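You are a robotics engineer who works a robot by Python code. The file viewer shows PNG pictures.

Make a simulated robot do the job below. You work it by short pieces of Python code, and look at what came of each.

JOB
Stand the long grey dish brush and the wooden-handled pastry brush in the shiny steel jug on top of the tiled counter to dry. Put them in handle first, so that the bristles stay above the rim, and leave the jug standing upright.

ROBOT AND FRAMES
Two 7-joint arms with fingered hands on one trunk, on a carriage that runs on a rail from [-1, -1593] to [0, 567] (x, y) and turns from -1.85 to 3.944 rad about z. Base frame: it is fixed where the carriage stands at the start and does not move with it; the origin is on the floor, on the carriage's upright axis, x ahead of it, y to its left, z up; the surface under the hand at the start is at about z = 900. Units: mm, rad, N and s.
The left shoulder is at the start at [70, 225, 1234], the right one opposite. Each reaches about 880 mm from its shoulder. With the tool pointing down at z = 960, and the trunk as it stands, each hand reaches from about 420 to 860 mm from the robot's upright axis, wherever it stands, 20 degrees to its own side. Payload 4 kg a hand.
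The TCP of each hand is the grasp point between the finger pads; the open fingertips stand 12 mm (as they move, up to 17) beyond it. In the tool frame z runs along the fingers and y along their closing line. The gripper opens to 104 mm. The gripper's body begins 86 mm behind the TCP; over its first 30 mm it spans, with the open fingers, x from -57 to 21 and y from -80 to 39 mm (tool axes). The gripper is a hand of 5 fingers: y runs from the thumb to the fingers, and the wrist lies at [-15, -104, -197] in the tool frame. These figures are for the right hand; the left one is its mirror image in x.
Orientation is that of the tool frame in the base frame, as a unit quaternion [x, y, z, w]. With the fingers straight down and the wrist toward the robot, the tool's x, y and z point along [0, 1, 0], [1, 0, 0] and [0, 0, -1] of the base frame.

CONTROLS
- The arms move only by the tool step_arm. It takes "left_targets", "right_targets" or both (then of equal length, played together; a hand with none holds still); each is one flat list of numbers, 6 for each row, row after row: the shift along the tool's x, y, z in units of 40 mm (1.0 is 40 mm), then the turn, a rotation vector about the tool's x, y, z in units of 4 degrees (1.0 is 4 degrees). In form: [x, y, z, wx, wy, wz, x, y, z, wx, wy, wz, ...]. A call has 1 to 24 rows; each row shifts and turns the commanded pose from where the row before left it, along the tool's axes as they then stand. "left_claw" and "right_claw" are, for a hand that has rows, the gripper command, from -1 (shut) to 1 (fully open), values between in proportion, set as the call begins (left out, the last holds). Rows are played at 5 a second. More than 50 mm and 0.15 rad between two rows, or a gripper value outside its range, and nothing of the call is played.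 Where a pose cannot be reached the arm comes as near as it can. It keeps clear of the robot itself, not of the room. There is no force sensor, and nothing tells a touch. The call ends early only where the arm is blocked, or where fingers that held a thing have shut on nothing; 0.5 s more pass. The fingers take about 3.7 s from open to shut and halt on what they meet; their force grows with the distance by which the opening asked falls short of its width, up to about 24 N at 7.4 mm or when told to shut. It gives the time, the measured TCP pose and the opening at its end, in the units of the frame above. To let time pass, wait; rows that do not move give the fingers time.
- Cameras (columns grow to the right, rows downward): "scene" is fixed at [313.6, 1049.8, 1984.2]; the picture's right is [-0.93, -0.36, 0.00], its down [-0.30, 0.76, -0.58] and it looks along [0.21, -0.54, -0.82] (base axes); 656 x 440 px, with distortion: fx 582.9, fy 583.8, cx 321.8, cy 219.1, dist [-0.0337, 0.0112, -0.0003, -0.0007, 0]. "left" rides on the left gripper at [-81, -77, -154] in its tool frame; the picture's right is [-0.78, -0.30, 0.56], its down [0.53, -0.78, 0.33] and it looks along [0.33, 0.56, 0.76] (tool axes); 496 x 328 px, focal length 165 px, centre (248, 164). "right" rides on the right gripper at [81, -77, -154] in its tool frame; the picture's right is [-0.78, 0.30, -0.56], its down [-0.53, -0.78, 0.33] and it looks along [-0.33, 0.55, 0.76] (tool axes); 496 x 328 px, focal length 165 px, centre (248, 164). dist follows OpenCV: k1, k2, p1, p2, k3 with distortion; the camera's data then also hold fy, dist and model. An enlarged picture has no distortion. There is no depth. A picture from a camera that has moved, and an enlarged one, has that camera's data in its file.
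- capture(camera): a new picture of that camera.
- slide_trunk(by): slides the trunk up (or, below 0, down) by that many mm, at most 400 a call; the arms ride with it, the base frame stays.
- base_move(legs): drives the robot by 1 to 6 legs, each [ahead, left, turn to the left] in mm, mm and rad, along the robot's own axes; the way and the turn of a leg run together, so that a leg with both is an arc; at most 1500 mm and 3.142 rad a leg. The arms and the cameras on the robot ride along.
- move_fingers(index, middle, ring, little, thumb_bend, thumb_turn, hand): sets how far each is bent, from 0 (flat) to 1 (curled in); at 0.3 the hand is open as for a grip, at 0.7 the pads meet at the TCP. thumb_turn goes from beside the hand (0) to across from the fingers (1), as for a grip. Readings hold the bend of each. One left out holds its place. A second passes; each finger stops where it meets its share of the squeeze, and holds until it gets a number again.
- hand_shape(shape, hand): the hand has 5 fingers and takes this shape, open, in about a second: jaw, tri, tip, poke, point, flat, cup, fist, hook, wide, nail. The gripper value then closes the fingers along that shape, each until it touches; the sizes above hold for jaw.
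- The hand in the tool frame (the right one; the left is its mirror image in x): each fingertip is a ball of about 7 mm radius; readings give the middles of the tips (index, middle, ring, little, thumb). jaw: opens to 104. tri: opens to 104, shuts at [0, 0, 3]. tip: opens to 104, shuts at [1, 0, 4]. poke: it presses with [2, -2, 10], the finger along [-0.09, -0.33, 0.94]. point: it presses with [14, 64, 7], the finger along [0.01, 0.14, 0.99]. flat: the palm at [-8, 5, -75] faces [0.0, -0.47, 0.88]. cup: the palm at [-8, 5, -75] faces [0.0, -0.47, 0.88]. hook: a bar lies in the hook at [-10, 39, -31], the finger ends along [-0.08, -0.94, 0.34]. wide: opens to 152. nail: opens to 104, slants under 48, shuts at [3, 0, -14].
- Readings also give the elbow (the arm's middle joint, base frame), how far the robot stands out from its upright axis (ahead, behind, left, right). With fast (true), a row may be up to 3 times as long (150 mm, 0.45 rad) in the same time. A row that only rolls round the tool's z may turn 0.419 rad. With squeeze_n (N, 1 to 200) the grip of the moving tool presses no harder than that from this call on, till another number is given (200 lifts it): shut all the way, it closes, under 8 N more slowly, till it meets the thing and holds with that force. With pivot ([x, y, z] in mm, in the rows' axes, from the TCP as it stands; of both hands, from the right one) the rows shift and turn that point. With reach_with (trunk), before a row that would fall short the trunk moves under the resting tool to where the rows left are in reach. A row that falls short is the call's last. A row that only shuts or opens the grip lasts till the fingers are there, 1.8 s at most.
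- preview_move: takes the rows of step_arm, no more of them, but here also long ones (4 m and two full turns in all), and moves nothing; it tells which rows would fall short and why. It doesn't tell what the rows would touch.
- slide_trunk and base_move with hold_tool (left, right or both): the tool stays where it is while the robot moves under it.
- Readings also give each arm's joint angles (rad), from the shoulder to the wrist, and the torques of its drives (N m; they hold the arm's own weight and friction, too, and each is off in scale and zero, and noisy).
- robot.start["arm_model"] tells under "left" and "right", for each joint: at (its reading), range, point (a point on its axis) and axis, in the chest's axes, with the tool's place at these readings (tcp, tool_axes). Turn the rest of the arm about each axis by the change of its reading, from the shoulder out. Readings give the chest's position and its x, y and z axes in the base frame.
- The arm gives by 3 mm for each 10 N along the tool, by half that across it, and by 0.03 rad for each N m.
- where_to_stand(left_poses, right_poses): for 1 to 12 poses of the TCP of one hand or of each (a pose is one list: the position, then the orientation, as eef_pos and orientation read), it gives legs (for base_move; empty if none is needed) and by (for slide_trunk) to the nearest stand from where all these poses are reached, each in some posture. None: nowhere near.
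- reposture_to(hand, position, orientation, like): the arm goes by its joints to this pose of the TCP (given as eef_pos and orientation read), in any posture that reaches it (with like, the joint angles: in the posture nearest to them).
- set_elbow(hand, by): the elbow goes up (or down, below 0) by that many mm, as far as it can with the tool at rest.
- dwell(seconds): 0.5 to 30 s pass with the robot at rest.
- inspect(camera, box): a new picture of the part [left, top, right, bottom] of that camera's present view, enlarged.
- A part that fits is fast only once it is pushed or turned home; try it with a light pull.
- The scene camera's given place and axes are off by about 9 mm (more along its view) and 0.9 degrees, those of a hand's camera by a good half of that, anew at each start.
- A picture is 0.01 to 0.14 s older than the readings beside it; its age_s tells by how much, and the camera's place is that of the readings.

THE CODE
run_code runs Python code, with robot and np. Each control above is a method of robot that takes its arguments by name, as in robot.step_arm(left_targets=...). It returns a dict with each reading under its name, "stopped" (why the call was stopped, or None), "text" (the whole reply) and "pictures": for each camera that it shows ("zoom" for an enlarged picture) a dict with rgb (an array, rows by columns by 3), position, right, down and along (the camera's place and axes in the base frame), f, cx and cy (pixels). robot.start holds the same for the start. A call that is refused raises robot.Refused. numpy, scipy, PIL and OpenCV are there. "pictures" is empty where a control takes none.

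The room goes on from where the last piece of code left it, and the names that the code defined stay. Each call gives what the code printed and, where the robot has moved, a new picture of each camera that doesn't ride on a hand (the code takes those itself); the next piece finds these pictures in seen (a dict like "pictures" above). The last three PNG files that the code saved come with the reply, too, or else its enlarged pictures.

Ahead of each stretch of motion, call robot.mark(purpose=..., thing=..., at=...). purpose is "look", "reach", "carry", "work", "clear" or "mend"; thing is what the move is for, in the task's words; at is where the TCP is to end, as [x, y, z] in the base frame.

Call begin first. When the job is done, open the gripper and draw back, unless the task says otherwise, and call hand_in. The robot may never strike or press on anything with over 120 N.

Request:
begin()

```text
The code runs in /workdir/runs/start0.
time: 0.0
left_eef_pos: [356.0, 416.4, 1172.4]
left_orientation: [0.707, 0.707, 0.0, 0.0]
left_finger_gap: 103.9
left_shape: jaw
left_bend: [0.3, 0.3, 0.3, 0.3, 0.3, 0.97]
left_fingertips: [[-5.5, 57.7, 3.0], [11.5, 57.9, 4.1], [28.8, 59.7, -0.4], [43.3, 56.6, -18.8], [-0.8, -58.7, 1.7]]
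left_joint angles: [1.058, 2.047, -0.703, 2.3, 1.758, -1.108, 0.428]
left_joint torques: [1.68, 4.9, 6.65, -3.22, -0.35, 0.62, -0.04]
left_elbow: [-47.8, 534.8, 1321.1]
right_eef_pos: [517.8, 38.6, 1097.1]
right_orientation: [0.707, 0.707, 0.0, 0.0]
right_finger_gap: 103.8
right_shape: jaw
right_bend: [0.3, 0.3, 0.3, 0.3, 0.3, 0.97]
right_fingertips: [[6.2, 57.5, 3.6], [-10.9, 58.9, 3.8], [-27.4, 59.0, 0.1], [-43.1, 56.9, -19.5], [-0.3, -59.9, 2.4]]
right_joint angles: [1.773, 0.274, -1.604, 1.854, -2.023, 1.546, -1.548]
right_joint torques: [19.12, 1.12, 8.84, -2.47, -0.7, -0.03, 0.34]
right_elbow: [395.8, -292.3, 1301.1]
trunk travel left (down, up): [-729.0, 211.0]
robot x, y, heading: [-0.6, 5.1, 0.002]
stands out: [595.0, 228.0, 787.0, 1813.0]
chest position: [0.1, -0.1, 1234.7]
chest axes: [[1.0, 0.0, 0.0], [0.0, 1.0, 0.0], [0.0, 0.0, 1.0]]
at 0 s; pictures: scene
```

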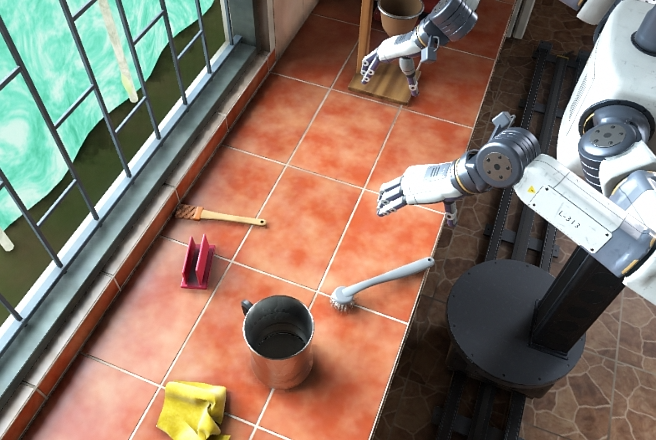

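```python
from PIL import Image
import json
print(robot.start.keys())
print(robot.start['arm_model'])
p=robot.start['pictures']['scene']
print({k:v for k,v in p.items() if k!='rgb'})
def save(pic,name,s=1):
    im=Image.fromarray(np.asarray(pic['rgb']).astype(np.uint8))
    if s!=1: im=im.resize((int(im.width*s),int(im.height*s)),Image.LANCZOS)
    im.save(name)
save(p,'scene0.png',2)
L0=robot.capture(camera='left'); R0=robot.capture(camera='right')
save(L0['pictures']['left'],'l0.png',2);save(R0['pictures']['right'],'r0.png',2)
print(L0['text'])
```

```text
dict_keys(['stopped', 'text', 'time', 'left_eef_pos', 'left_orientation', 'left_finger_gap', 'left_shape', 'left_bend', 'left_fingertips', 'left_joint angles', 'left_joint torques', 'left_elbow', 'right_eef_pos', 'right_orientation', 'right_finger_gap', 'right_shape', 'right_bend', 'right_fingertips', 'right_joint angles', 'right_joint torques', 'right_elbow', 'trunk travel left (down, up)', 'robot x, y, heading', 'stands out', 'chest position', 'chest axes', 'pictures', 'arm_model'])
{'left': {'at': [1.05715, 2.04745, -0.70319, 2.29965, 1.7572, -1.10916, 0.42691], 'range': [[-1.15192, 2.96706], [-0.40143, 2.56563], [-2.56563, 2.56563], [0.03491, 2.51327], [-2.86234, 2.86234], [-2.00713, 2.00713], [-3.00197, 3.00197]], 'point': [[70.0, 155.0, 0.0], [70.0, 225.0, 0.0], [29.2, 315.6, 23.0], [-48.4, 533.0, 84.3], [51.4, 512.3, 106.5], [251.4, 431.7, 135.9], [284.5, 431.7, 92.0]], 'axis': [[0.0, -1.0, 0.0], [0.4914, 0.0, 0.871], [0.3996, -0.8885, -0.2255], [0.2725, 0.35, -0.8963], [-0.919, 0.3704, -0.1348], [-0.3304, -0.9104, -0.2492], [-0.6019, -0.0001, 0.7986]], 'slides': [False, False, False, False, False, False, False], 'tcp': [355.9, 416.7, -61.4], 'tool_axes': [[-0.0002, 1.0, 0.0], [1.0, 0.0002, 0.0001], [0.0001,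 0.0, -1.0]]}, 'right': {'at': [1.77273, 0.27314, -1.60448, 1.85354, -2.02336, 1.54601, -1.54741], 'range': [[-1.15192, 2.96706], [-0.40143, 2.56563], [-2.56563, 2.56563], [0.03491, 2.51327], [-2.86234, 2.86234], [-2.00713, 2.00713], [-3.00197, 3.00197]], 'point': [[70.0, -155.0, 0.0], [70.0, -225.0, 0.0], [166.2, -252.5, 19.7], [396.1, -297.5, 66.1], [415.5, -195.0, 66.5], [414.8, 22.5, 59.2], [447.9, 22.5, 15.2]], 'axis': [[0.0, -1.0, 0.0], [0.2006, 0.0, -0.9797], [0.9433, -0.2698, 0.1932], [-0.1916, 0.0324, 0.9809], [-0.003, 0.9994, -0.0336], [-0.7989, -0.0226, -0.6011], [0.6013, -0.0003, -0.7991]], 'slides': [False, False, False, False, False, False, False], 'tcp': [519.1, 37.5, -138.1], 'tool_axes': [[0.0008, 1.0, 0.0003], [1.0, -0.0008, -0.0007], [-0.0007, 0.0003, -1.0]]}}
{'position': array([ 313.6, 1049.8, 1984.2]), 'right': array([-0.9323, -0.3617,  0.    ]), 'down': array([-0.2954,  0.7616, -0.5768]), 'along': array([ 0.2086, -0.5377, -0.8169]), 'f': 582.9, 'cx': 321.8, 'cy': 219.1, 'fy': 583.8, 'dist': array([-0.0337,  0.0112, -0.0003, -0.0007,  0.    ]), 'model': 'radial', 'age_s': 0.032}
taken
at 0 s; pictures: scene0.png, l0.png, r0.png
```

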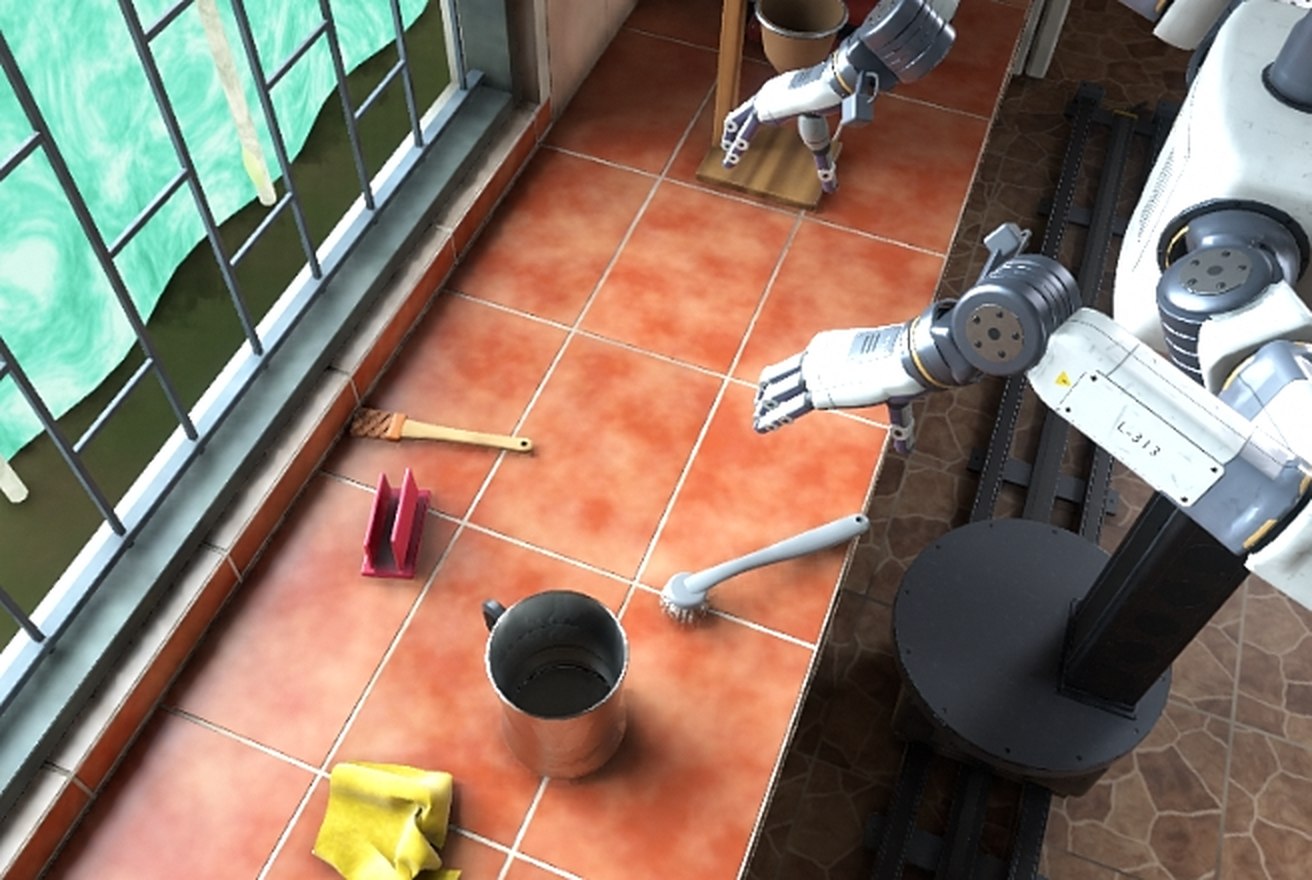

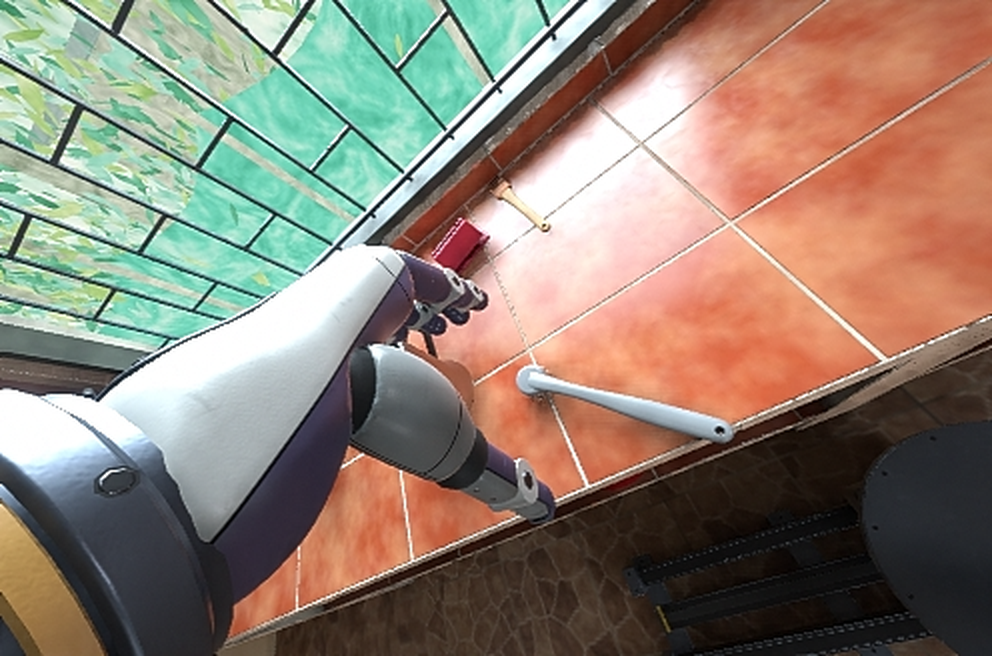

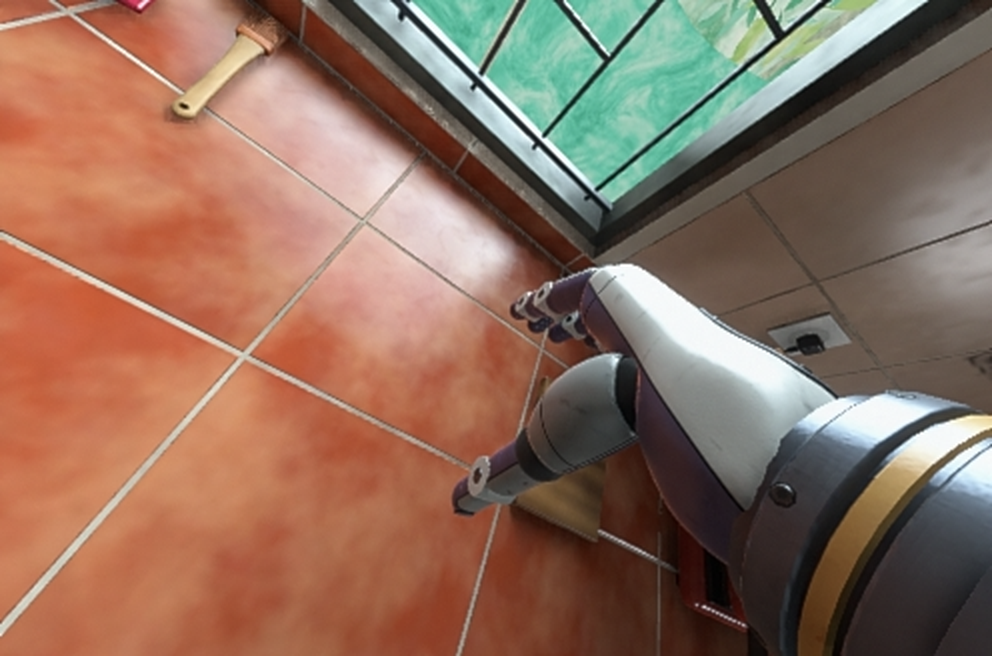

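```python
Z={}
def zoom(cam,box,name):
    r=robot.inspect(camera=cam,box=box); z=r['pictures']['zoom']; Z[name]=z; save(z,name+'.png'); 
    print(name,z['rgb'].shape,{k:v for k,v in z.items() if k!='rgb'}); return z
zoom('scene',[320,240,445,324],'s_dish')
zoom('scene',[165,180,280,257],'s_pastry')
zoom('scene',[195,282,365,396],'s_jug')
```

```text
s_dish (444, 656, 3) {'position': array([ 313.6, 1049.8, 1984.2]), 'right': array([-0.9323, -0.3617,  0.    ]), 'down': array([-0.2954,  0.7616, -0.5768]), 'along': array([ 0.2086, -0.5377, -0.8169]), 'f': 3050.6, 'cx': 9.1, 'cy': -107.7, 'age_s': 0.032}
s_pastry (444, 656, 3) {'position': array([ 313.6, 1049.8, 1984.2]), 'right': array([-0.9323, -0.3617,  0.    ]), 'down': array([-0.2954,  0.7616, -0.5768]), 'along': array([ 0.2086, -0.5377, -0.8169]), 'f': 3316.7, 'cx': 893.8, 'cy': 225.2, 'age_s': 0.032}
s_jug (444, 656, 3) {'position': array([ 313.6, 1049.8, 1984.2]), 'right': array([-0.9323, -0.3617,  0.    ]), 'down': array([-0.2954,  0.7616, -0.5768]), 'along': array([ 0.2086, -0.5377, -0.8169]), 'f': 2240.4, 'cx': 489.1, 'cy': -240.0, 'age_s': 0.032}
at 0 s; pictures: s_dish.png, s_pastry.png, s_jug.png
```

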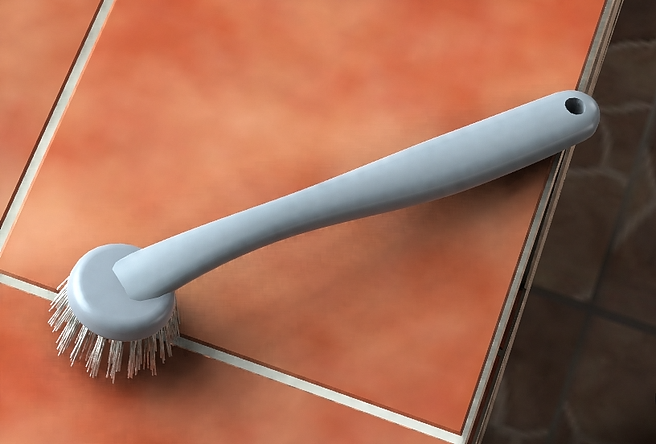

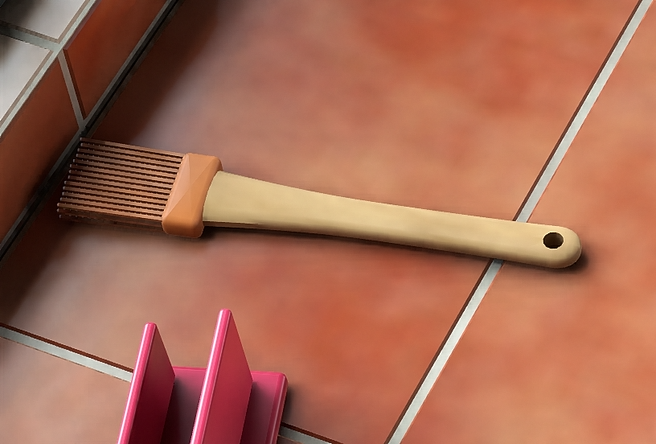

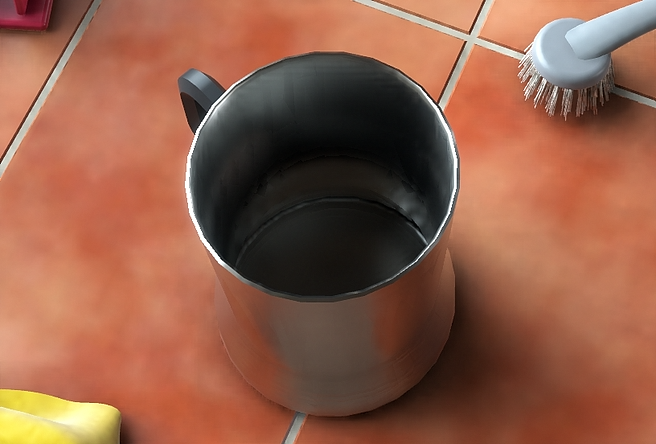

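```python
zoom('left',[250,160,375,243],'l_dish')
zoom('left',[210,75,300,135],'l_pastry')
zoom('right',[65,0,165,66],'r_pastry')
```

```text
l_dish (328, 496, 3) {'position': array([ 279.5,  335.4, 1326.1]), 'right': array([-0.2963, -0.7763, -0.5564]), 'down': array([-0.7769,  0.5347, -0.3325]), 'along': array([ 0.5555,  0.3337, -0.7615]), 'f': 650.4, 'cx': -6.9, 'cy': 15.8, 'age_s': 0.03}
l_pastry (328, 496, 3) {'position': array([ 279.5,  335.4, 1326.1]), 'right': array([-0.2963, -0.7763, -0.5564]), 'down': array([-0.7769,  0.5347, -0.3325]), 'along': array([ 0.5555,  0.3337, -0.7615]), 'f': 899.8, 'cx': 209.7, 'cy': 486.5, 'age_s': 0.03}
r_pastry (328, 496, 3) {'position': array([ 442.3,  118.6, 1250.1]), 'right': array([ 0.2961, -0.7774,  0.5549]), 'down': array([-0.7775, -0.5337, -0.3327]), 'along': array([ 0.5548, -0.3329, -0.7624]), 'f': 816.4, 'cx': 907.7, 'cy': 813.4, 'age_s': 0.026}
at 0 s; pictures: l_dish.png, l_pastry.png, r_pastry.png
```

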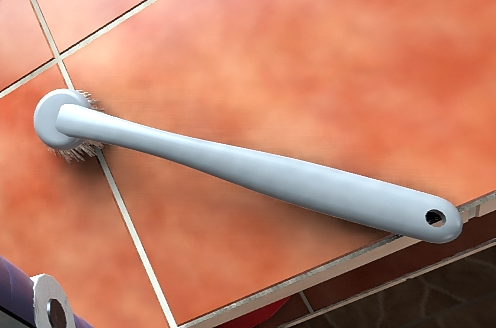

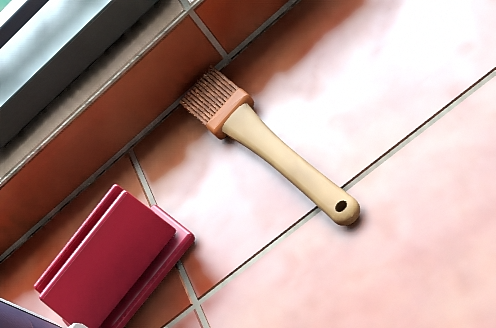

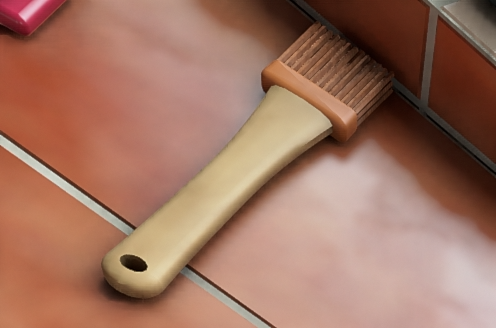

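```python
import cv2
from scipy.spatial.transform import Rotation as Rot
np.set_printoptions(precision=1,suppress=True,linewidth=150)
S0=robot.start['pictures']['scene']; Lp=L0['pictures']['left']; Rp=R0['pictures']['right']
def ray(p,u,v):
    if 'dist' in p:
        K=np.array([[p['f'],0,p['cx']],[0,p.get('fy',p['f']),p['cy']],[0,0,1]])
        x,y=cv2.undistortPoints(np.array([[[u,v]]],float),K,np.array(p['dist']))[0,0]
    else:
        x=(u-p['cx'])/p['f'];y=(v-p['cy'])/p['f']
    d=x*np.array(p['right'])+y*np.array(p['down'])+np.array(p['along'])
    return np.array(p['position'],float),d/np.linalg.norm(d)
def onz(p,u,v,z):
    o,d=ray(p,u,v); return o+d*(z-o[2])/d[2]
def tri(*obs):
    A=np.zeros((3,3));b=np.zeros(3);rs=[ray(*o) for o in obs]
    for o,d in rs:
        M=np.eye(3)-np.outer(d,d);A+=M;b+=M@o
    X=np.linalg.solve(A,b)
    return X,[round(float(np.linalg.norm(np.cross(X-o,d))),1) for o,d in rs]
def proj(p,X):
    X=np.array(X,float)-p['position']; z=X@p['along']; x=X@p['right']/z;y=X@p['down']/z
    if 'dist' in p:
        k1,k2,p1,p2,k3=p['dist'];r2=x*x+y*y;f=1+k1*r2+k2*r2*r2
        x,y=x*f+2*p1*x*y+p2*(r2+2*x*x),y*f+p1*(r2+2*y*y)+2*p2*x*y
    return np.array([x*p['f']+p['cx'],y*p.get('fy',p['f'])+p['cy']])
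print({k:v for k,v in Lp.items() if k!='rgb'})
# crossings
print('A',tri((S0,725/2,377/2),(Lp,731/2,223/2),(Rp,243/2,356/2)))
print('B',tri((S0,574/2,331/2),(Lp,641/2,143/2),(Rp,364/2,220/2)))
print('C',tri((S0,636/2,584/2),(Lp,529/2,348/2)))
print('dish hole',tri((Z['s_dish'],574,105),(Z['l_dish'],435,217)))
print('dish head',tri((Z['s_dish'],118,285),(Z['l_dish'],64,117)))
print('dish neckcorner',tri((Z['s_dish'],113,267),(Z['l_dish'],62,105)))
print('pastry hole',tri((Z['s_pastry'],553,240),(Z['l_pastry'],341,206),(Z['r_pastry'],133,262)))
```

```text
{'position': array([ 279.5,  335.4, 1326.1]), 'right': array([-0.3, -0.8, -0.6]), 'down': array([-0.8,  0.5, -0.3]), 'along': array([ 0.6,  0.3, -0.8]), 'f': 164.6, 'cx': 248.0, 'cy': 164.0, 'age_s': 0.03}
A (array([532.8, 181.8, 868. ]), [12.5, 15.6, 10.2])
B (array([742.5, 181.4, 873. ]), [12.8, 16.5, 4.2])
C (array([539.7, 494.6, 865.8]), [2.7, 2.7])
dish hole (array([328.3, 324. , 854.8]), [5.6, 5.6])
dish head (array([479.3, 498.3, 896.5]), [2.0, 2.0])
dish neckcorner (array([484.3, 494. , 902.8]), [0.6, 0.6])
pastry hole (array([720.4, 376.5, 886.3]), [6.2, 11.0, 6.2])
at 0 s; pictures: none, as the robot has not moved
```

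```python
zoom('scene',[360,160,470,234],'s_lh')
zoom('scene',[335,30,445,104],'s_rh')
zoom('left',[180,115,300,195],'l_fing')
```

```text
s_lh (444, 656, 3) {'position': array([ 313.6, 1049.8, 1984.2]), 'right': array([-0.9, -0.4,  0. ]), 'down': array([-0.3,  0.8, -0.6]), 'along': array([ 0.2, -0.5, -0.8]), 'f': 3462.7, 'cx': -227.0, 'cy': 353.1, 'age_s': 0.032}
s_rh (444, 656, 3) {'position': array([ 313.6, 1049.8, 1984.2]), 'right': array([-0.9, -0.4,  0. ]), 'down': array([-0.3,  0.8, -0.6]), 'along': array([ 0.2, -0.5, -0.8]), 'f': 3457.3, 'cx': -78.6, 'cy': 1125.6, 'age_s': 0.032}
l_fing (328, 496, 3) {'position': array([ 279.5,  335.4, 1326.1]), 'right': array([-0.3, -0.8, -0.6]), 'down': array([-0.8,  0.5, -0.3]), 'along': array([ 0.6,  0.3, -0.8]), 'f': 674.8, 'cx': 280.8, 'cy': 200.9, 'age_s': 0.03}
at 0 s; pictures: s_lh.png, s_rh.png, l_fing.png
```

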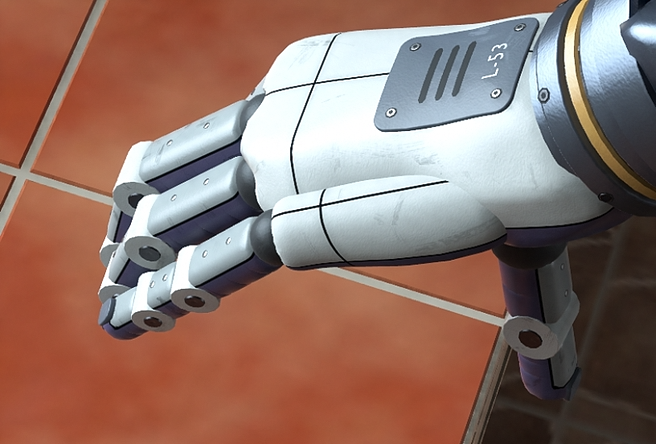

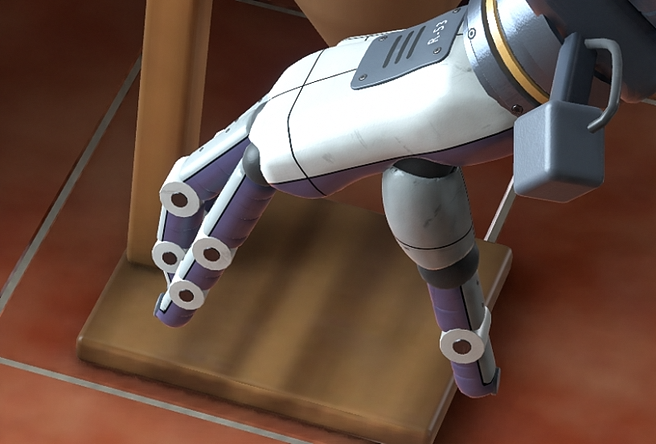

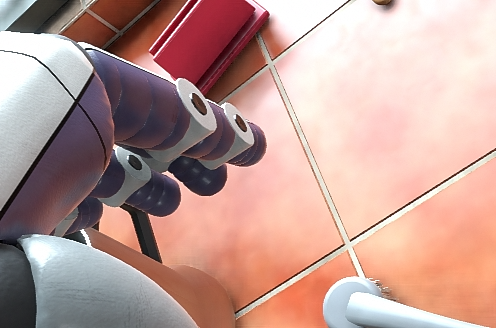

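```python
st=robot.start
def pose(r,h): return np.array(r[h+'_eef_pos'],float),Rot.from_quat(r[h+'_orientation'])
def tips(r,h):
    p,R=pose(r,h); return p+R.apply(np.array(r[h+'_fingertips']))
for n,h in(('s_lh','left'),('s_rh','right'),('l_fing','left')):
    print(n,[proj(Z[n],t) for t in tips(st,h)])
# zoom crossings mosaic
cross={'scene':{'A':(362.5,188.5),'B':(287,165.5),'C':(318,292),'D':(232,261.5),'E':(331,88.5),'F':(162.5,387),'G':(255.5,426),'H':(444,214),'I':(408,324),'J':(222,145)},
'left':{'A':(365.5,111.5),'B':(320.5,71.5),'C':(264.5,174),'D':(245.5,130),'H':(442.5,180),'I':(293.5,242),'J':(297,49)},
'right':{'A':(121.5,178),'B':(182,110),'D':(34,5.5),'E':(271,174),'J':(211,76)}}
CZ={}
from PIL import ImageDraw
for cam,d in cross.items():
    W=Image.new('RGB',(4*330,3*222))
    for i,(k,(u,v)) in enumerate(d.items()):
        w=15 ;h=10
        l=max(0,int(u-w));t=max(0,int(v-h))
        z=robot.inspect(camera=cam,box=[l,t,l+2*w,t+2*h])['pictures']['zoom'];CZ[cam,k]=z
        im=Image.fromarray(z['rgb']); 
        if i==0: print(cam,im.size,z['f'])
        im=im.resize((328,int(round(im.height*328/im.width))))
        dr=ImageDraw.Draw(im);dr.text((3,3),k,fill='yellow')
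        W.paste(im,((i%4)*330,(i//4)*222))
    W.save('cr_'+cam+'.png')
```

```text
s_lh [array([236.1, 197.9]), array([218.4, 242.4]), array([196.7, 275.5]), array([198.5, 278.4]), array([618.1, 322.1])]
s_rh [array([233.8, 265.7]), array([244.2, 237.3]), array([258. , 203.2]), array([279.9, 138.8]), array([536.3, 328.4])]
l_fing [array([246.3, 164.6]), array([209.5, 193.5]), array([162.1, 212.3]), array([ 92.5, 225.4]), array([363.2, 552.4])]
scene (656, 444) 8948.5
left (496, 328) 2633.4
right (496, 328) 2633.4
at 0 s; pictures: cr_scene.png, cr_left.png, cr_right.png
```

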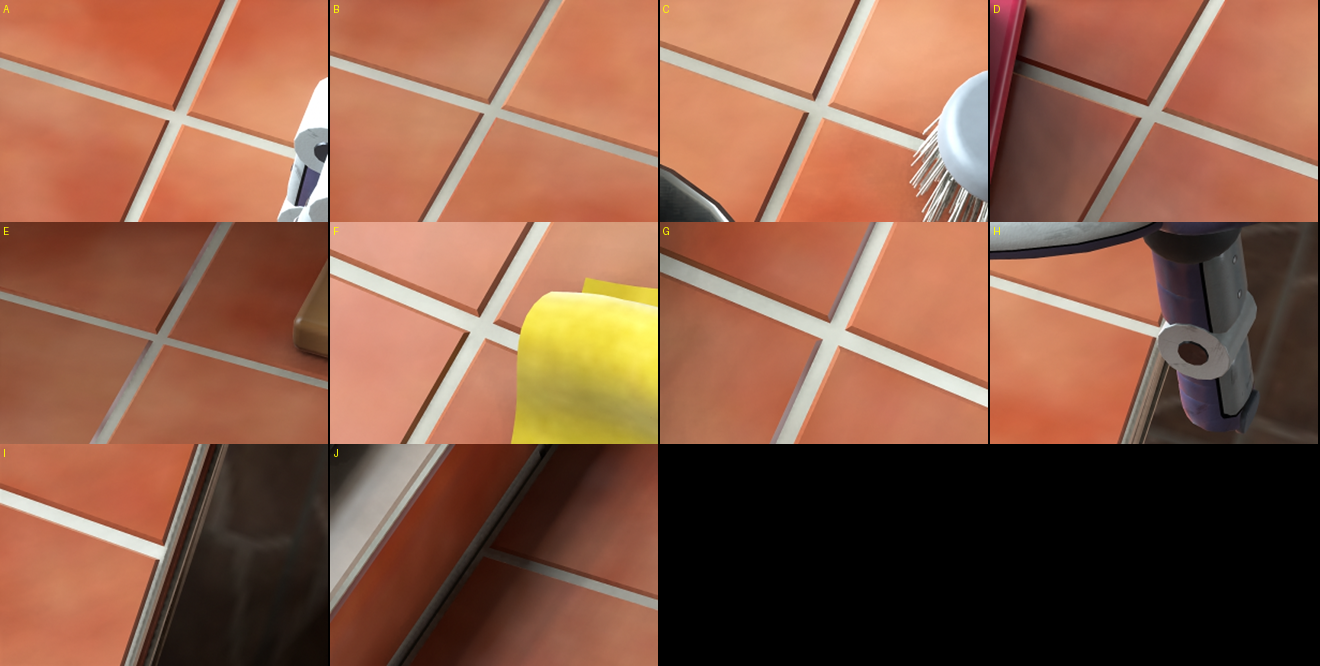

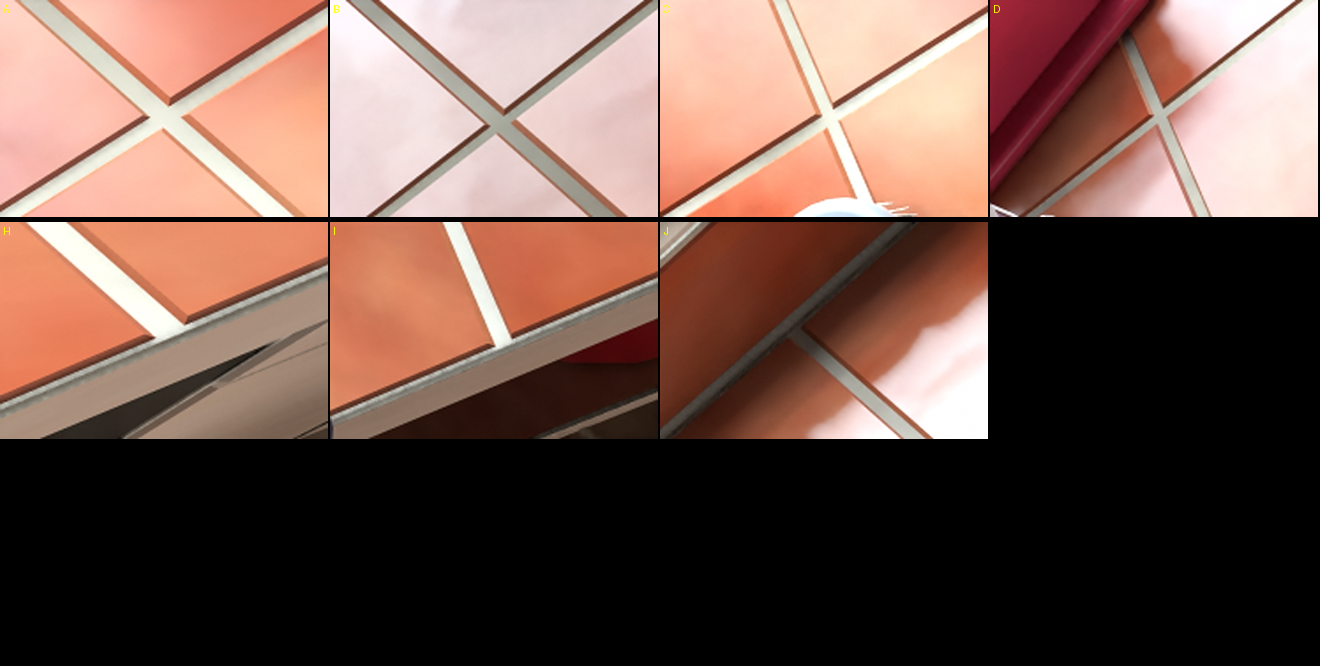

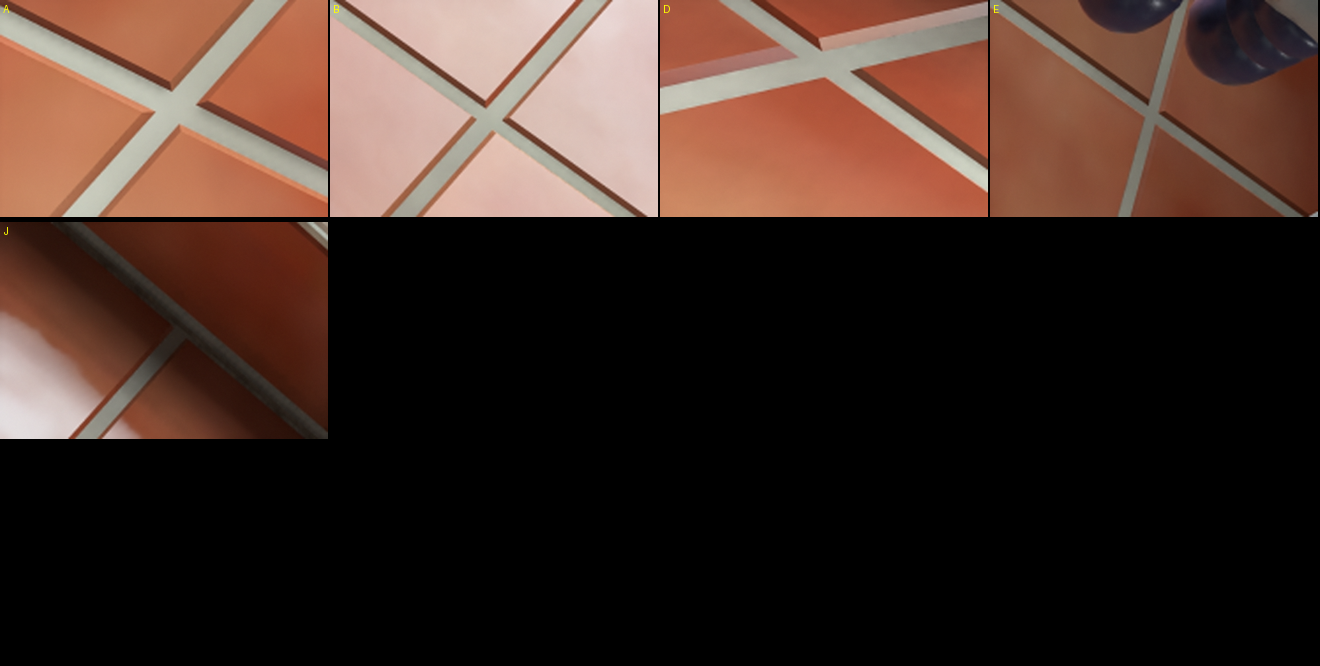

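```python
zoom('left',[250,230,295,270],'l_th')
zoom('right',[215,225,260,265],'r_th')
zoom('right',[250,135,310,175],'r_fing')
for n,h in(('l_th','left'),('r_th','right'),('r_fing','right')):
    print(n,[proj(Z[n],t) for t in tips(st,h)])
```

```text
l_th (328, 496, 3) {'position': array([ 279.5,  335.4, 1326.1]), 'right': array([-0.3, -0.8, -0.6]), 'down': array([-0.8,  0.5, -0.3]), 'along': array([ 0.6,  0.3, -0.8]), 'f': 1349.6, 'cx': 47.1, 'cy': -541.2, 'age_s': 0.03}
r_th (328, 496, 3) {'position': array([ 442.3,  118.6, 1250.1]), 'right': array([ 0.3, -0.8,  0.6]), 'down': array([-0.8, -0.5, -0.3]), 'along': array([ 0.6, -0.3, -0.8]), 'f': 1349.6, 'cx': 334.1, 'cy': -500.2, 'age_s': 0.026}
r_fing (328, 496, 3) {'position': array([ 442.3,  118.6, 1250.1]), 'right': array([ 0.3, -0.8,  0.6]), 'down': array([-0.8, -0.5, -0.3]), 'along': array([ 0.6, -0.3, -0.8]), 'f': 1349.6, 'cx': -14.4, 'cy': 237.8, 'age_s': 0.026}
l_th [array([ -21.8, -613.8]), array([ -95.4, -556.1]), array([-190.4, -518.4]), array([-329.5, -492.2]), array([211.9, 161.7])]
r_th [array([ 395.2, -574.1]), array([ 475.2, -523.1]), array([ 562.1, -478.3]), array([ 713.7, -455.4]), array([165.8, 222.8])]
r_fing [array([ 46.7, 163.9]), array([126.7, 214.9]), array([213.6, 259.7]), array([365.2, 282.6]), array([-182.7,  960.8])]
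at 0 s; pictures: l_th.png, r_th.png, r_fing.png
```

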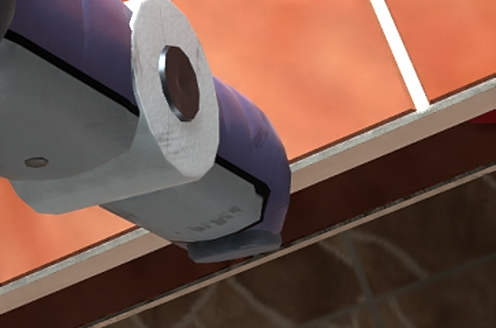

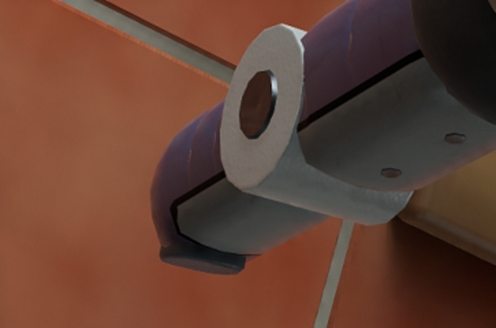

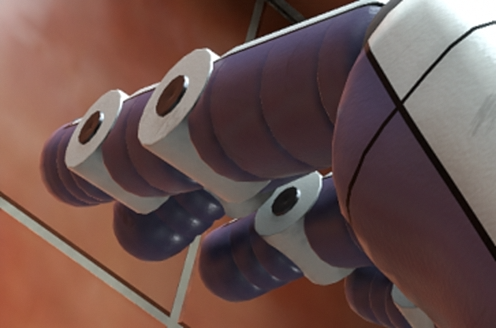

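```python
from scipy.optimize import least_squares
obsX={'scene':{'A':(180,116),'B':(163,109),'C':(159,108),'D':(164,112),'E':(161,117),'F':(151,104),'G':(174,112),'H':(170,111),'I':(163,109),'J':(153,109)},
'left':{'A':(165,117),'B':(171,124),'C':(169,117),'D':(169,117),'H':(171,109),'I':(173,119),'J':(137,113)},
'right':{'A':(176,108),'B':(160,119),'D':(166,64),'E':(164,114),'J':(181,113)}}
grid={'A':(0,0),'B':(1,0),'C':(0,1),'D':(1,1),'E':(1,-1),'F':(1,2),'G':(0,2),'H':('f',0),'I':('f',1),'J':('b',0)}
OBS=[] # cam,pic,key or X,(u,v),sigma px
for cam,d in obsX.items():
    s=2 if cam=='scene' else 496/328
    for k,(u,v) in d.items(): OBS.append((cam,CZ[cam,k],k,(u*s,v*s),(5 if k in 'ABCDEFG' else 9)))
tl,tr=tips(st,'left'),tips(st,'right')
OBS+=[('scene',Z['s_lh'],tl[4],(547,375),5),('scene',Z['s_lh'],tl[3],(124,319),8),('scene',Z['s_rh'],tr[4],(474,377),5),('scene',Z['s_rh'],tr[0],(175,309),5),
('left',Z['l_th'],tl[4],(230,188),10),('right',Z['r_th'],tr[4],(211,198),10),
('right',Z['r_fing'],tr[0],(83,164),7),('right',Z['r_fing'],tr[1],(153,221),7),('right',Z['r_fing'],tr[2],(241,260),7),('right',Z['r_fing'],tr[3],(388,285),9),
('left',Z['l_fing'],tl[0],(245.5,145),4),('left',Z['l_fing'],tl[1],(206,175),4),('left',Z['l_fing'],tl[2],(160,195),4),('left',Z['l_fing'],tl[3],(82,210),5)]
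FREE={'dh':[328,324,880],'ph':[720,376,900]}
OBS+=[('scene',Z['s_dish'],'dh',(574,105),3),('left',Z['l_dish'],'dh',(435,217),2),('scene',Z['s_pastry'],'ph',(553,240),3),('left',Z['l_pastry'],'ph',(341,206),2),('right',Z['r_pastry'],'ph',(133,262),2)]
cams=['scene','left','right']
def corr(pic,c):
    M=np.array([pic['right'],pic['down'],pic['along']]).T
    U,_,V=np.linalg.svd(M);M=U@V
    M2=M@Rot.from_rotvec(c[3:]).as_matrix()
    q=dict(pic);q['position']=np.array(pic['position'])+M@c[:3];q['right'],q['down'],q['along']=M2.T;return q
def gridpt(g,k):
    x0,y0,z0,yaw,dx,dy,f,b=g;i,j=grid[k]
    a=f if i=='f' else b if i=='b' else i*dx
    return np.array([x0+a*np.cos(yaw)-j*dy*np.sin(yaw),y0+a*np.sin(yaw)+j*dy*np.cos(yaw),z0])
def BA():
    global CORR,G,FP
    fk=list(FREE)
    def res(x):
        C=dict(zip(cams,x[:18].reshape(3,6)));g=x[18:26];F=dict(zip(fk,x[26:].reshape(-1,3)));r=[]
        for cam,pic,k,uv,s in OBS:
            X=(F[k] if k in F else gridpt(g,k)) if isinstance(k,str) else k
            r+=list((proj(corr(pic,C[cam]),X)-uv)/s)
        for cam in cams:
            s=1 if cam=='scene' else .55
            r+=list(C[cam]/(s*np.array([7,7,11,.012,.012,.012])))
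        return np.array(r)
    x0=np.r_[np.zeros(18),[530,180,890,0,205,305,-200,390],np.ravel([FREE[k] for k in fk])]
    o=least_squares(res,x0,x_scale='jac');x=o.x
    CORR=dict(zip(cams,x[:18].reshape(3,6)));G=x[18:26];FP=dict(zip(fk,x[26:].reshape(-1,3)))
    sd=np.sqrt(np.diag(np.linalg.inv(o.jac.T@o.jac)))
    for c in cams: print(c,CORR[c][:3],np.degrees(CORR[c][3:]).round(2).tolist())
    print('grid',G,np.degrees(G[3]),'sd',sd[18:26]);print(FP);print(o.fun[:-18].reshape(-1,2).T, 'cost',o.cost)
BA()
```

```text
scene [ 9.8  3.3 13.1] [0.91, 0.69, -0.49]
left [-1.4  4.2 10.4] [-0.17, 0.32, 0.06]
right [-5.4  0.5 -5.4] [0.19, 0.04, -0.07]
grid [ 513.7  186.9  900.3   -0.   198.7  298.  -196.7  378.4] -0.29415222180004463 sd [1.1 0.9 2.1 0.  1.  1.2 1.1 2.3]
{'dh': array([317. , 331.8, 915.7]), 'ph': array([693.8, 370.3, 910.3])}
[[-0.6  0.2 -0.3 -0.8 -0.   0.6 -0.  -0.4 -0.3  0.9  0.4  0.   0.   0.   0.1  0.1 -0.3 -0.2  0.1  0.   0.2  0.2  0.8  0.4  0.8  0.1 -0.1  0.4 -0.9
   0.1 -0.4 -0.  -0.1  0.1 -0.8  0.3 -0.1  0.   0.1 -0.3  0. ]
 [ 0.3  0.4  0.2  0.5 -0.5  0.  -0.3 -0.2 -0.1 -0.6  0.   0.2  0.2 -0.5  0.1  0.4 -0.3  0.2 -0.1  0.1  0.1 -0.9 -0.7  0.6 -0.3  0.1 -2.1  0.1  0.5
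  -0.6  0.1 -0.2  0.6  0.8  0.8  0.3 -0.   0.1 -0.  -0.   0.1]] cost 15.747297010978555
at 0 s; pictures: none, as the robot has not moved
```

```python
def C(n):
    cam={'s':'scene','l':'left','r':'right'}[n[0]]; return corr(Z[n],CORR[cam])
sd,ld,sp,lp,rp,sj=[C(n) for n in('s_dish','l_dish','s_pastry','l_pastry','r_pastry','s_jug')]
print('dish hole',tri((sd,574,105),(ld,435,217)))
print('dish head top',tri((sd,120,286),(ld,63,118)))
print('dish neck front corners',tri((sd,113,267),(ld,62,105)),tri((sd,130,297),(ld,58,131)))
print('dish end',tri((sd,599,110),(ld,462,222)))
# centre line through edge mid points
for u,v in [(160,270),(220,241),(290,215),(360,191),(430,168),(500,143),(560,121)]:
    best=None
    cl=np.array([(62,119),(100,126.5),(150,140),(200,155),(250,169),(300,183),(350,195),(400,208),(440,219)],float)
    for uu in np.arange(62,445,.5):
        X,e=tri((sd,u,v),(ld,uu,np.interp(uu,cl[:,0],cl[:,1])))
        o,d=ray(sd,u,v);e=np.linalg.norm(np.cross(X-o,d))
        if best is None or e<best[0]:best=(e,uu,X)
    print(u,v,best)
print('pastry hole',tri((sp,553,240),(lp,341,206),(rp,133,262)))
print('pastry handle-head corners',tri((sp,219,172),(lp,245,103),(rp,332,126)),tri((sp,203,219),(lp,221,130),(rp,273,86)))
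print('pastry bristle tips',tri((sp,81,139),(lp,212,68),(rp,393,73)),tri((sp,59,207),(lp,180,101),(rp,316,23)))
print('pastry end',onz(sp,581,250,906),onz(rp,112,288,906),onz(lp,355,220,906))
rim=[(186,185),(192,143),(222,94),(262,66),(322,52),(380,62),(430,93),(455,137),(459,170),(452,212),(424,258),(380,288),(323,302),(265,293),(220,263),(195,225)]
base=[(455,290),(450,335),(430,372),(400,397),(360,413),(325,417),(290,410),(255,391),(228,358),(217,320)]
def circ(P):
    P=np.array(P)[:,:2];A=np.c_[2*P,np.ones(len(P))];s=np.linalg.lstsq(A,(P**2).sum(1),rcond=None)[0];r=np.sqrt(s[2]+s[:2]@s[:2]);return s[:2],r,np.std(np.linalg.norm(P-s[:2],axis=1))
for z in (900,905,910,920):print('base',z,circ([onz(sj,u,v,z) for u,v in base]))
for z in range(1020,1100,10):print('rim',z,circ([onz(sj,u,v,z) for u,v in rim]))
zoom('left',[190,155,262,215],'l_jug')
zoom('scene',[170,225,230,295],'s_rack')
```

```text
dish hole (array([316.9, 331.8, 915.7]), [0.1, 0.1])
dish head top (array([458. , 488. , 931.4]), [0.7, 0.7])
dish neck front corners (array([463.5, 483.4, 936.3]), [0.2, 0.2]) (array([451.3, 493.4, 934.9]), [1.7, 1.7])
dish end (array([309. , 322.9, 905. ]), [2.3, 2.3])
160 270 (np.float64(0.0021138614477001654), np.float64(82.5), array([446.4, 476.2, 933. ]))
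220 241 (np.float64(0.011358524211148522), np.float64(118.5), array([428.9, 456. , 933.9]))
290 215 (np.float64(0.008845109823023549), np.float64(167.5), array([407.5, 432.7, 930.2]))
360 191 (np.float64(0.01066126121148557), np.float64(222.5), array([385.5, 409. , 925.3]))
430 168 (np.float64(0.020381663641926364), np.float64(285.5), array([363. , 384.2, 918.4]))
500 143 (np.float64(0.013328622488837094), np.float64(358.5), array([340.3, 357.2, 910.4]))
560 121 (np.float64(0.01011401493191302), np.float64(426.0), array([320.3, 334.6, 905.3]))
pastry hole (array([693.8, 370.2, 910.2]), [0.1, 0.2, 0.2])
pastry handle-head corners (array([832.9, 387.8, 907.9]), [0.1, 0.9, 0.8]) (array([827.2, 411.5, 908.7]), [0.1, 0.5, 0.4])
pastry bristle tips (array([890.2, 395.6, 910. ]), [0.7, 0.9, 0.4]) (array([881.5, 428.2, 910.8]), [0.3, 1.0, 0.9])
pastry end [683.2 367.9 906. ] [680.9 368.7 906. ] [681.2 367.7 906. ]
base 900 (array([524.3, 648.7]), np.float64(60.25550496101204), np.float64(0.26123071041016915))
base 905 (array([523.3, 650.5]), np.float64(59.97434809297301), np.float64(0.260011787617545))
base 910 (array([522.3, 652.4]), np.float64(59.693191224919474), np.float64(0.2587928648249749))
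base 920 (array([520.2, 656. ]), np.float64(59.130877488819245), np.float64(0.25635501923973375))
rim 1020 (array([530.3, 637.8]), np.float64(63.307672244988986), np.float64(0.32062287985425697))
rim 1030 (array([527.9, 642. ]), np.float64(62.64237085832954), np.float64(0.31725344864642036))
rim 1040 (array([525.6, 646.3]), np.float64(61.977069471684835), np.float64(0.3138840174385533))
rim 1050 (array([523.2, 650.5]), np.float64(61.311768085032554), np.float64(0.3105145862307029))
rim 1060 (array([520.9, 654.8]), np.float64(60.646466698380145), np.float64(0.30714515502283346))
rim 1070 (array([518.5, 659. ]), np.float64(59.98116531172565), np.float64(0.3037757238149577))
rim 1080 (array([516.2, 663.3]), np.float64(59.31586392507194), np.float64(0.3004062926070956))
rim 1090 (array([513.8, 667.5]), np.float64(58.65056253841507), np.float64(0.2970368613992417))
l_jug (328, 496, 3) {'position': array([ 279.5,  335.4, 1326.1]), 'right': array([-0.3, -0.8, -0.6]), 'down': array([-0.8,  0.5, -0.3]), 'along': array([ 0.6,  0.3, -0.8]), 'f': 899.8, 'cx': 368.3, 'cy': 49.2, 'age_s': 0.03}
s_rack (444, 656, 3) {'position': array([ 313.6, 1049.8, 1984.2]), 'right': array([-0.9, -0.4,  0. ]), 'down': array([-0.3,  0.8, -0.6]), 'along': array([ 0.2, -0.5, -0.8]), 'f': 3688.5, 'cx': 1099.8, 'cy': -37.2, 'age_s': 0.032}
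at 0 s; pictures: l_jug.png, s_rack.png
```

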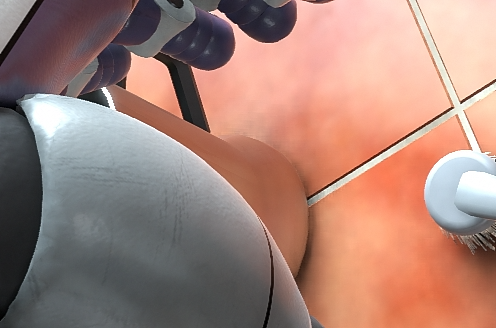

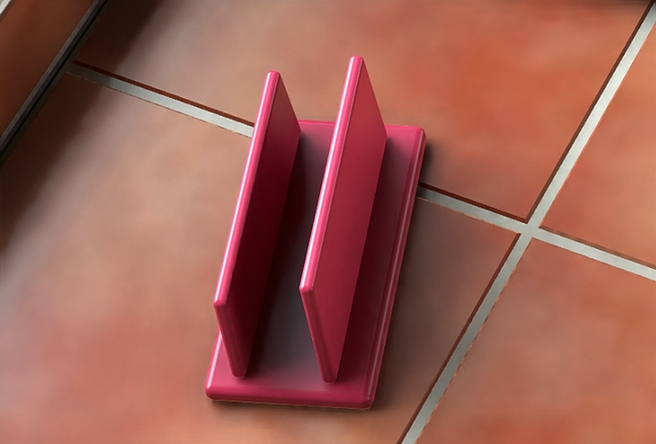

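```python
print('splash bottom',tri((sp,83,128),(lp,228,60),(rp,424,110)))
print('splash top',tri((sp,59,48),(lp,187,10),(rp,433,8)))
sr=C('s_rack')
print('rack tops',tri((sr,357,58),(lp,124,191)),tri((sr,306,288),(lp,42,293)),tri((sr,274,73),(lp,115,185)))
print('rack base',[onz(sr,u,v,906) for u,v in[(424,129),(372,403),(206,394)]])
zoom('scene',[130,150,220,240],'s_sill')
zoom('scene',[170,198,212,226],'s_ferr')
zoom('right',[110,2,152,30],'r_ferr')
zoom('left',[238,85,268,105],'l_ferr')
W=Image.new('RGB',(1312,444+328))
for i,n in enumerate(['s_sill','s_ferr','r_ferr','l_ferr']): W.paste(Image.fromarray(Z[n]['rgb']),((i%2)*656,(i//2)*444))
W.save('m.png')
im=Image.fromarray(sj['rgb']).point(lambda v:int(255*(v/255)**.55)).resize((1312,888),Image.LANCZOS);dr=ImageDraw.Draw(im)
JC=np.array([523.5,650.])
for r,z,c in[(61.4,1049,'red'),(60,903,'yellow'),(54,980,'cyan'),(56,905,'lime')]:
    for a in np.linspace(0,2*np.pi,90):
        u,v=2*proj(sj,[JC[0]+r*np.cos(a),JC[1]+r*np.sin(a),z]);dr.ellipse([u-1,v-1,u+1,v+1],fill=c)
im.save('jug.png')
```

```text
splash bottom (array([898.6, 383.5, 899.2]), [0.4, 0.3, 0.4])
splash top (array([898.3, 384.1, 950.7]), [0.9, 1.2, 1.5])
rack tops (array([773.3, 477. , 962.2]), [0.1, 0.1]) (array([748.2, 560.1, 960.6]), [1.3, 1.3]) (array([801.7, 486. , 950.1]), [0.1, 0.1])
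rack base [array([763.8, 463.6, 906. ]), array([729.8, 566.1, 906. ]), array([781.9, 583.1, 906. ])]
s_sill (444, 656, 3) {'position': array([ 313.6, 1049.8, 1984.2]), 'right': array([-0.9, -0.4,  0. ]), 'down': array([-0.3,  0.8, -0.6]), 'along': array([ 0.2, -0.5, -0.8]), 'f': 2869.2, 'cx': 1052.1, 'cy': 340.5, 'age_s': 0.032}
s_ferr (444, 656, 3) {'position': array([ 313.6, 1049.8, 1984.2]), 'right': array([-0.9, -0.4,  0. ]), 'down': array([-0.3,  0.8, -0.6]), 'along': array([ 0.2, -0.5, -0.8]), 'f': 8948.5, 'cx': 2339.0, 'cy': 330.5, 'age_s': 0.032}
r_ferr (328, 496, 3) {'position': array([ 442.3,  118.6, 1250.1]), 'right': array([ 0.3, -0.8,  0.6]), 'down': array([-0.8, -0.5, -0.3]), 'along': array([ 0.6, -0.3, -0.8]), 'f': 1928.1, 'cx': 1618.6, 'cy': 1897.7, 'age_s': 0.026}
l_ferr (328, 496, 3) {'position': array([ 279.5,  335.4, 1326.1]), 'right': array([-0.3, -0.8, -0.6]), 'down': array([-0.8,  0.5, -0.3]), 'along': array([ 0.6,  0.3, -0.8]), 'f': 2633.4, 'cx': 168.0, 'cy': 1268.0, 'age_s': 0.03}
at 0 s; pictures: l_ferr.png, m.png, jug.png
```

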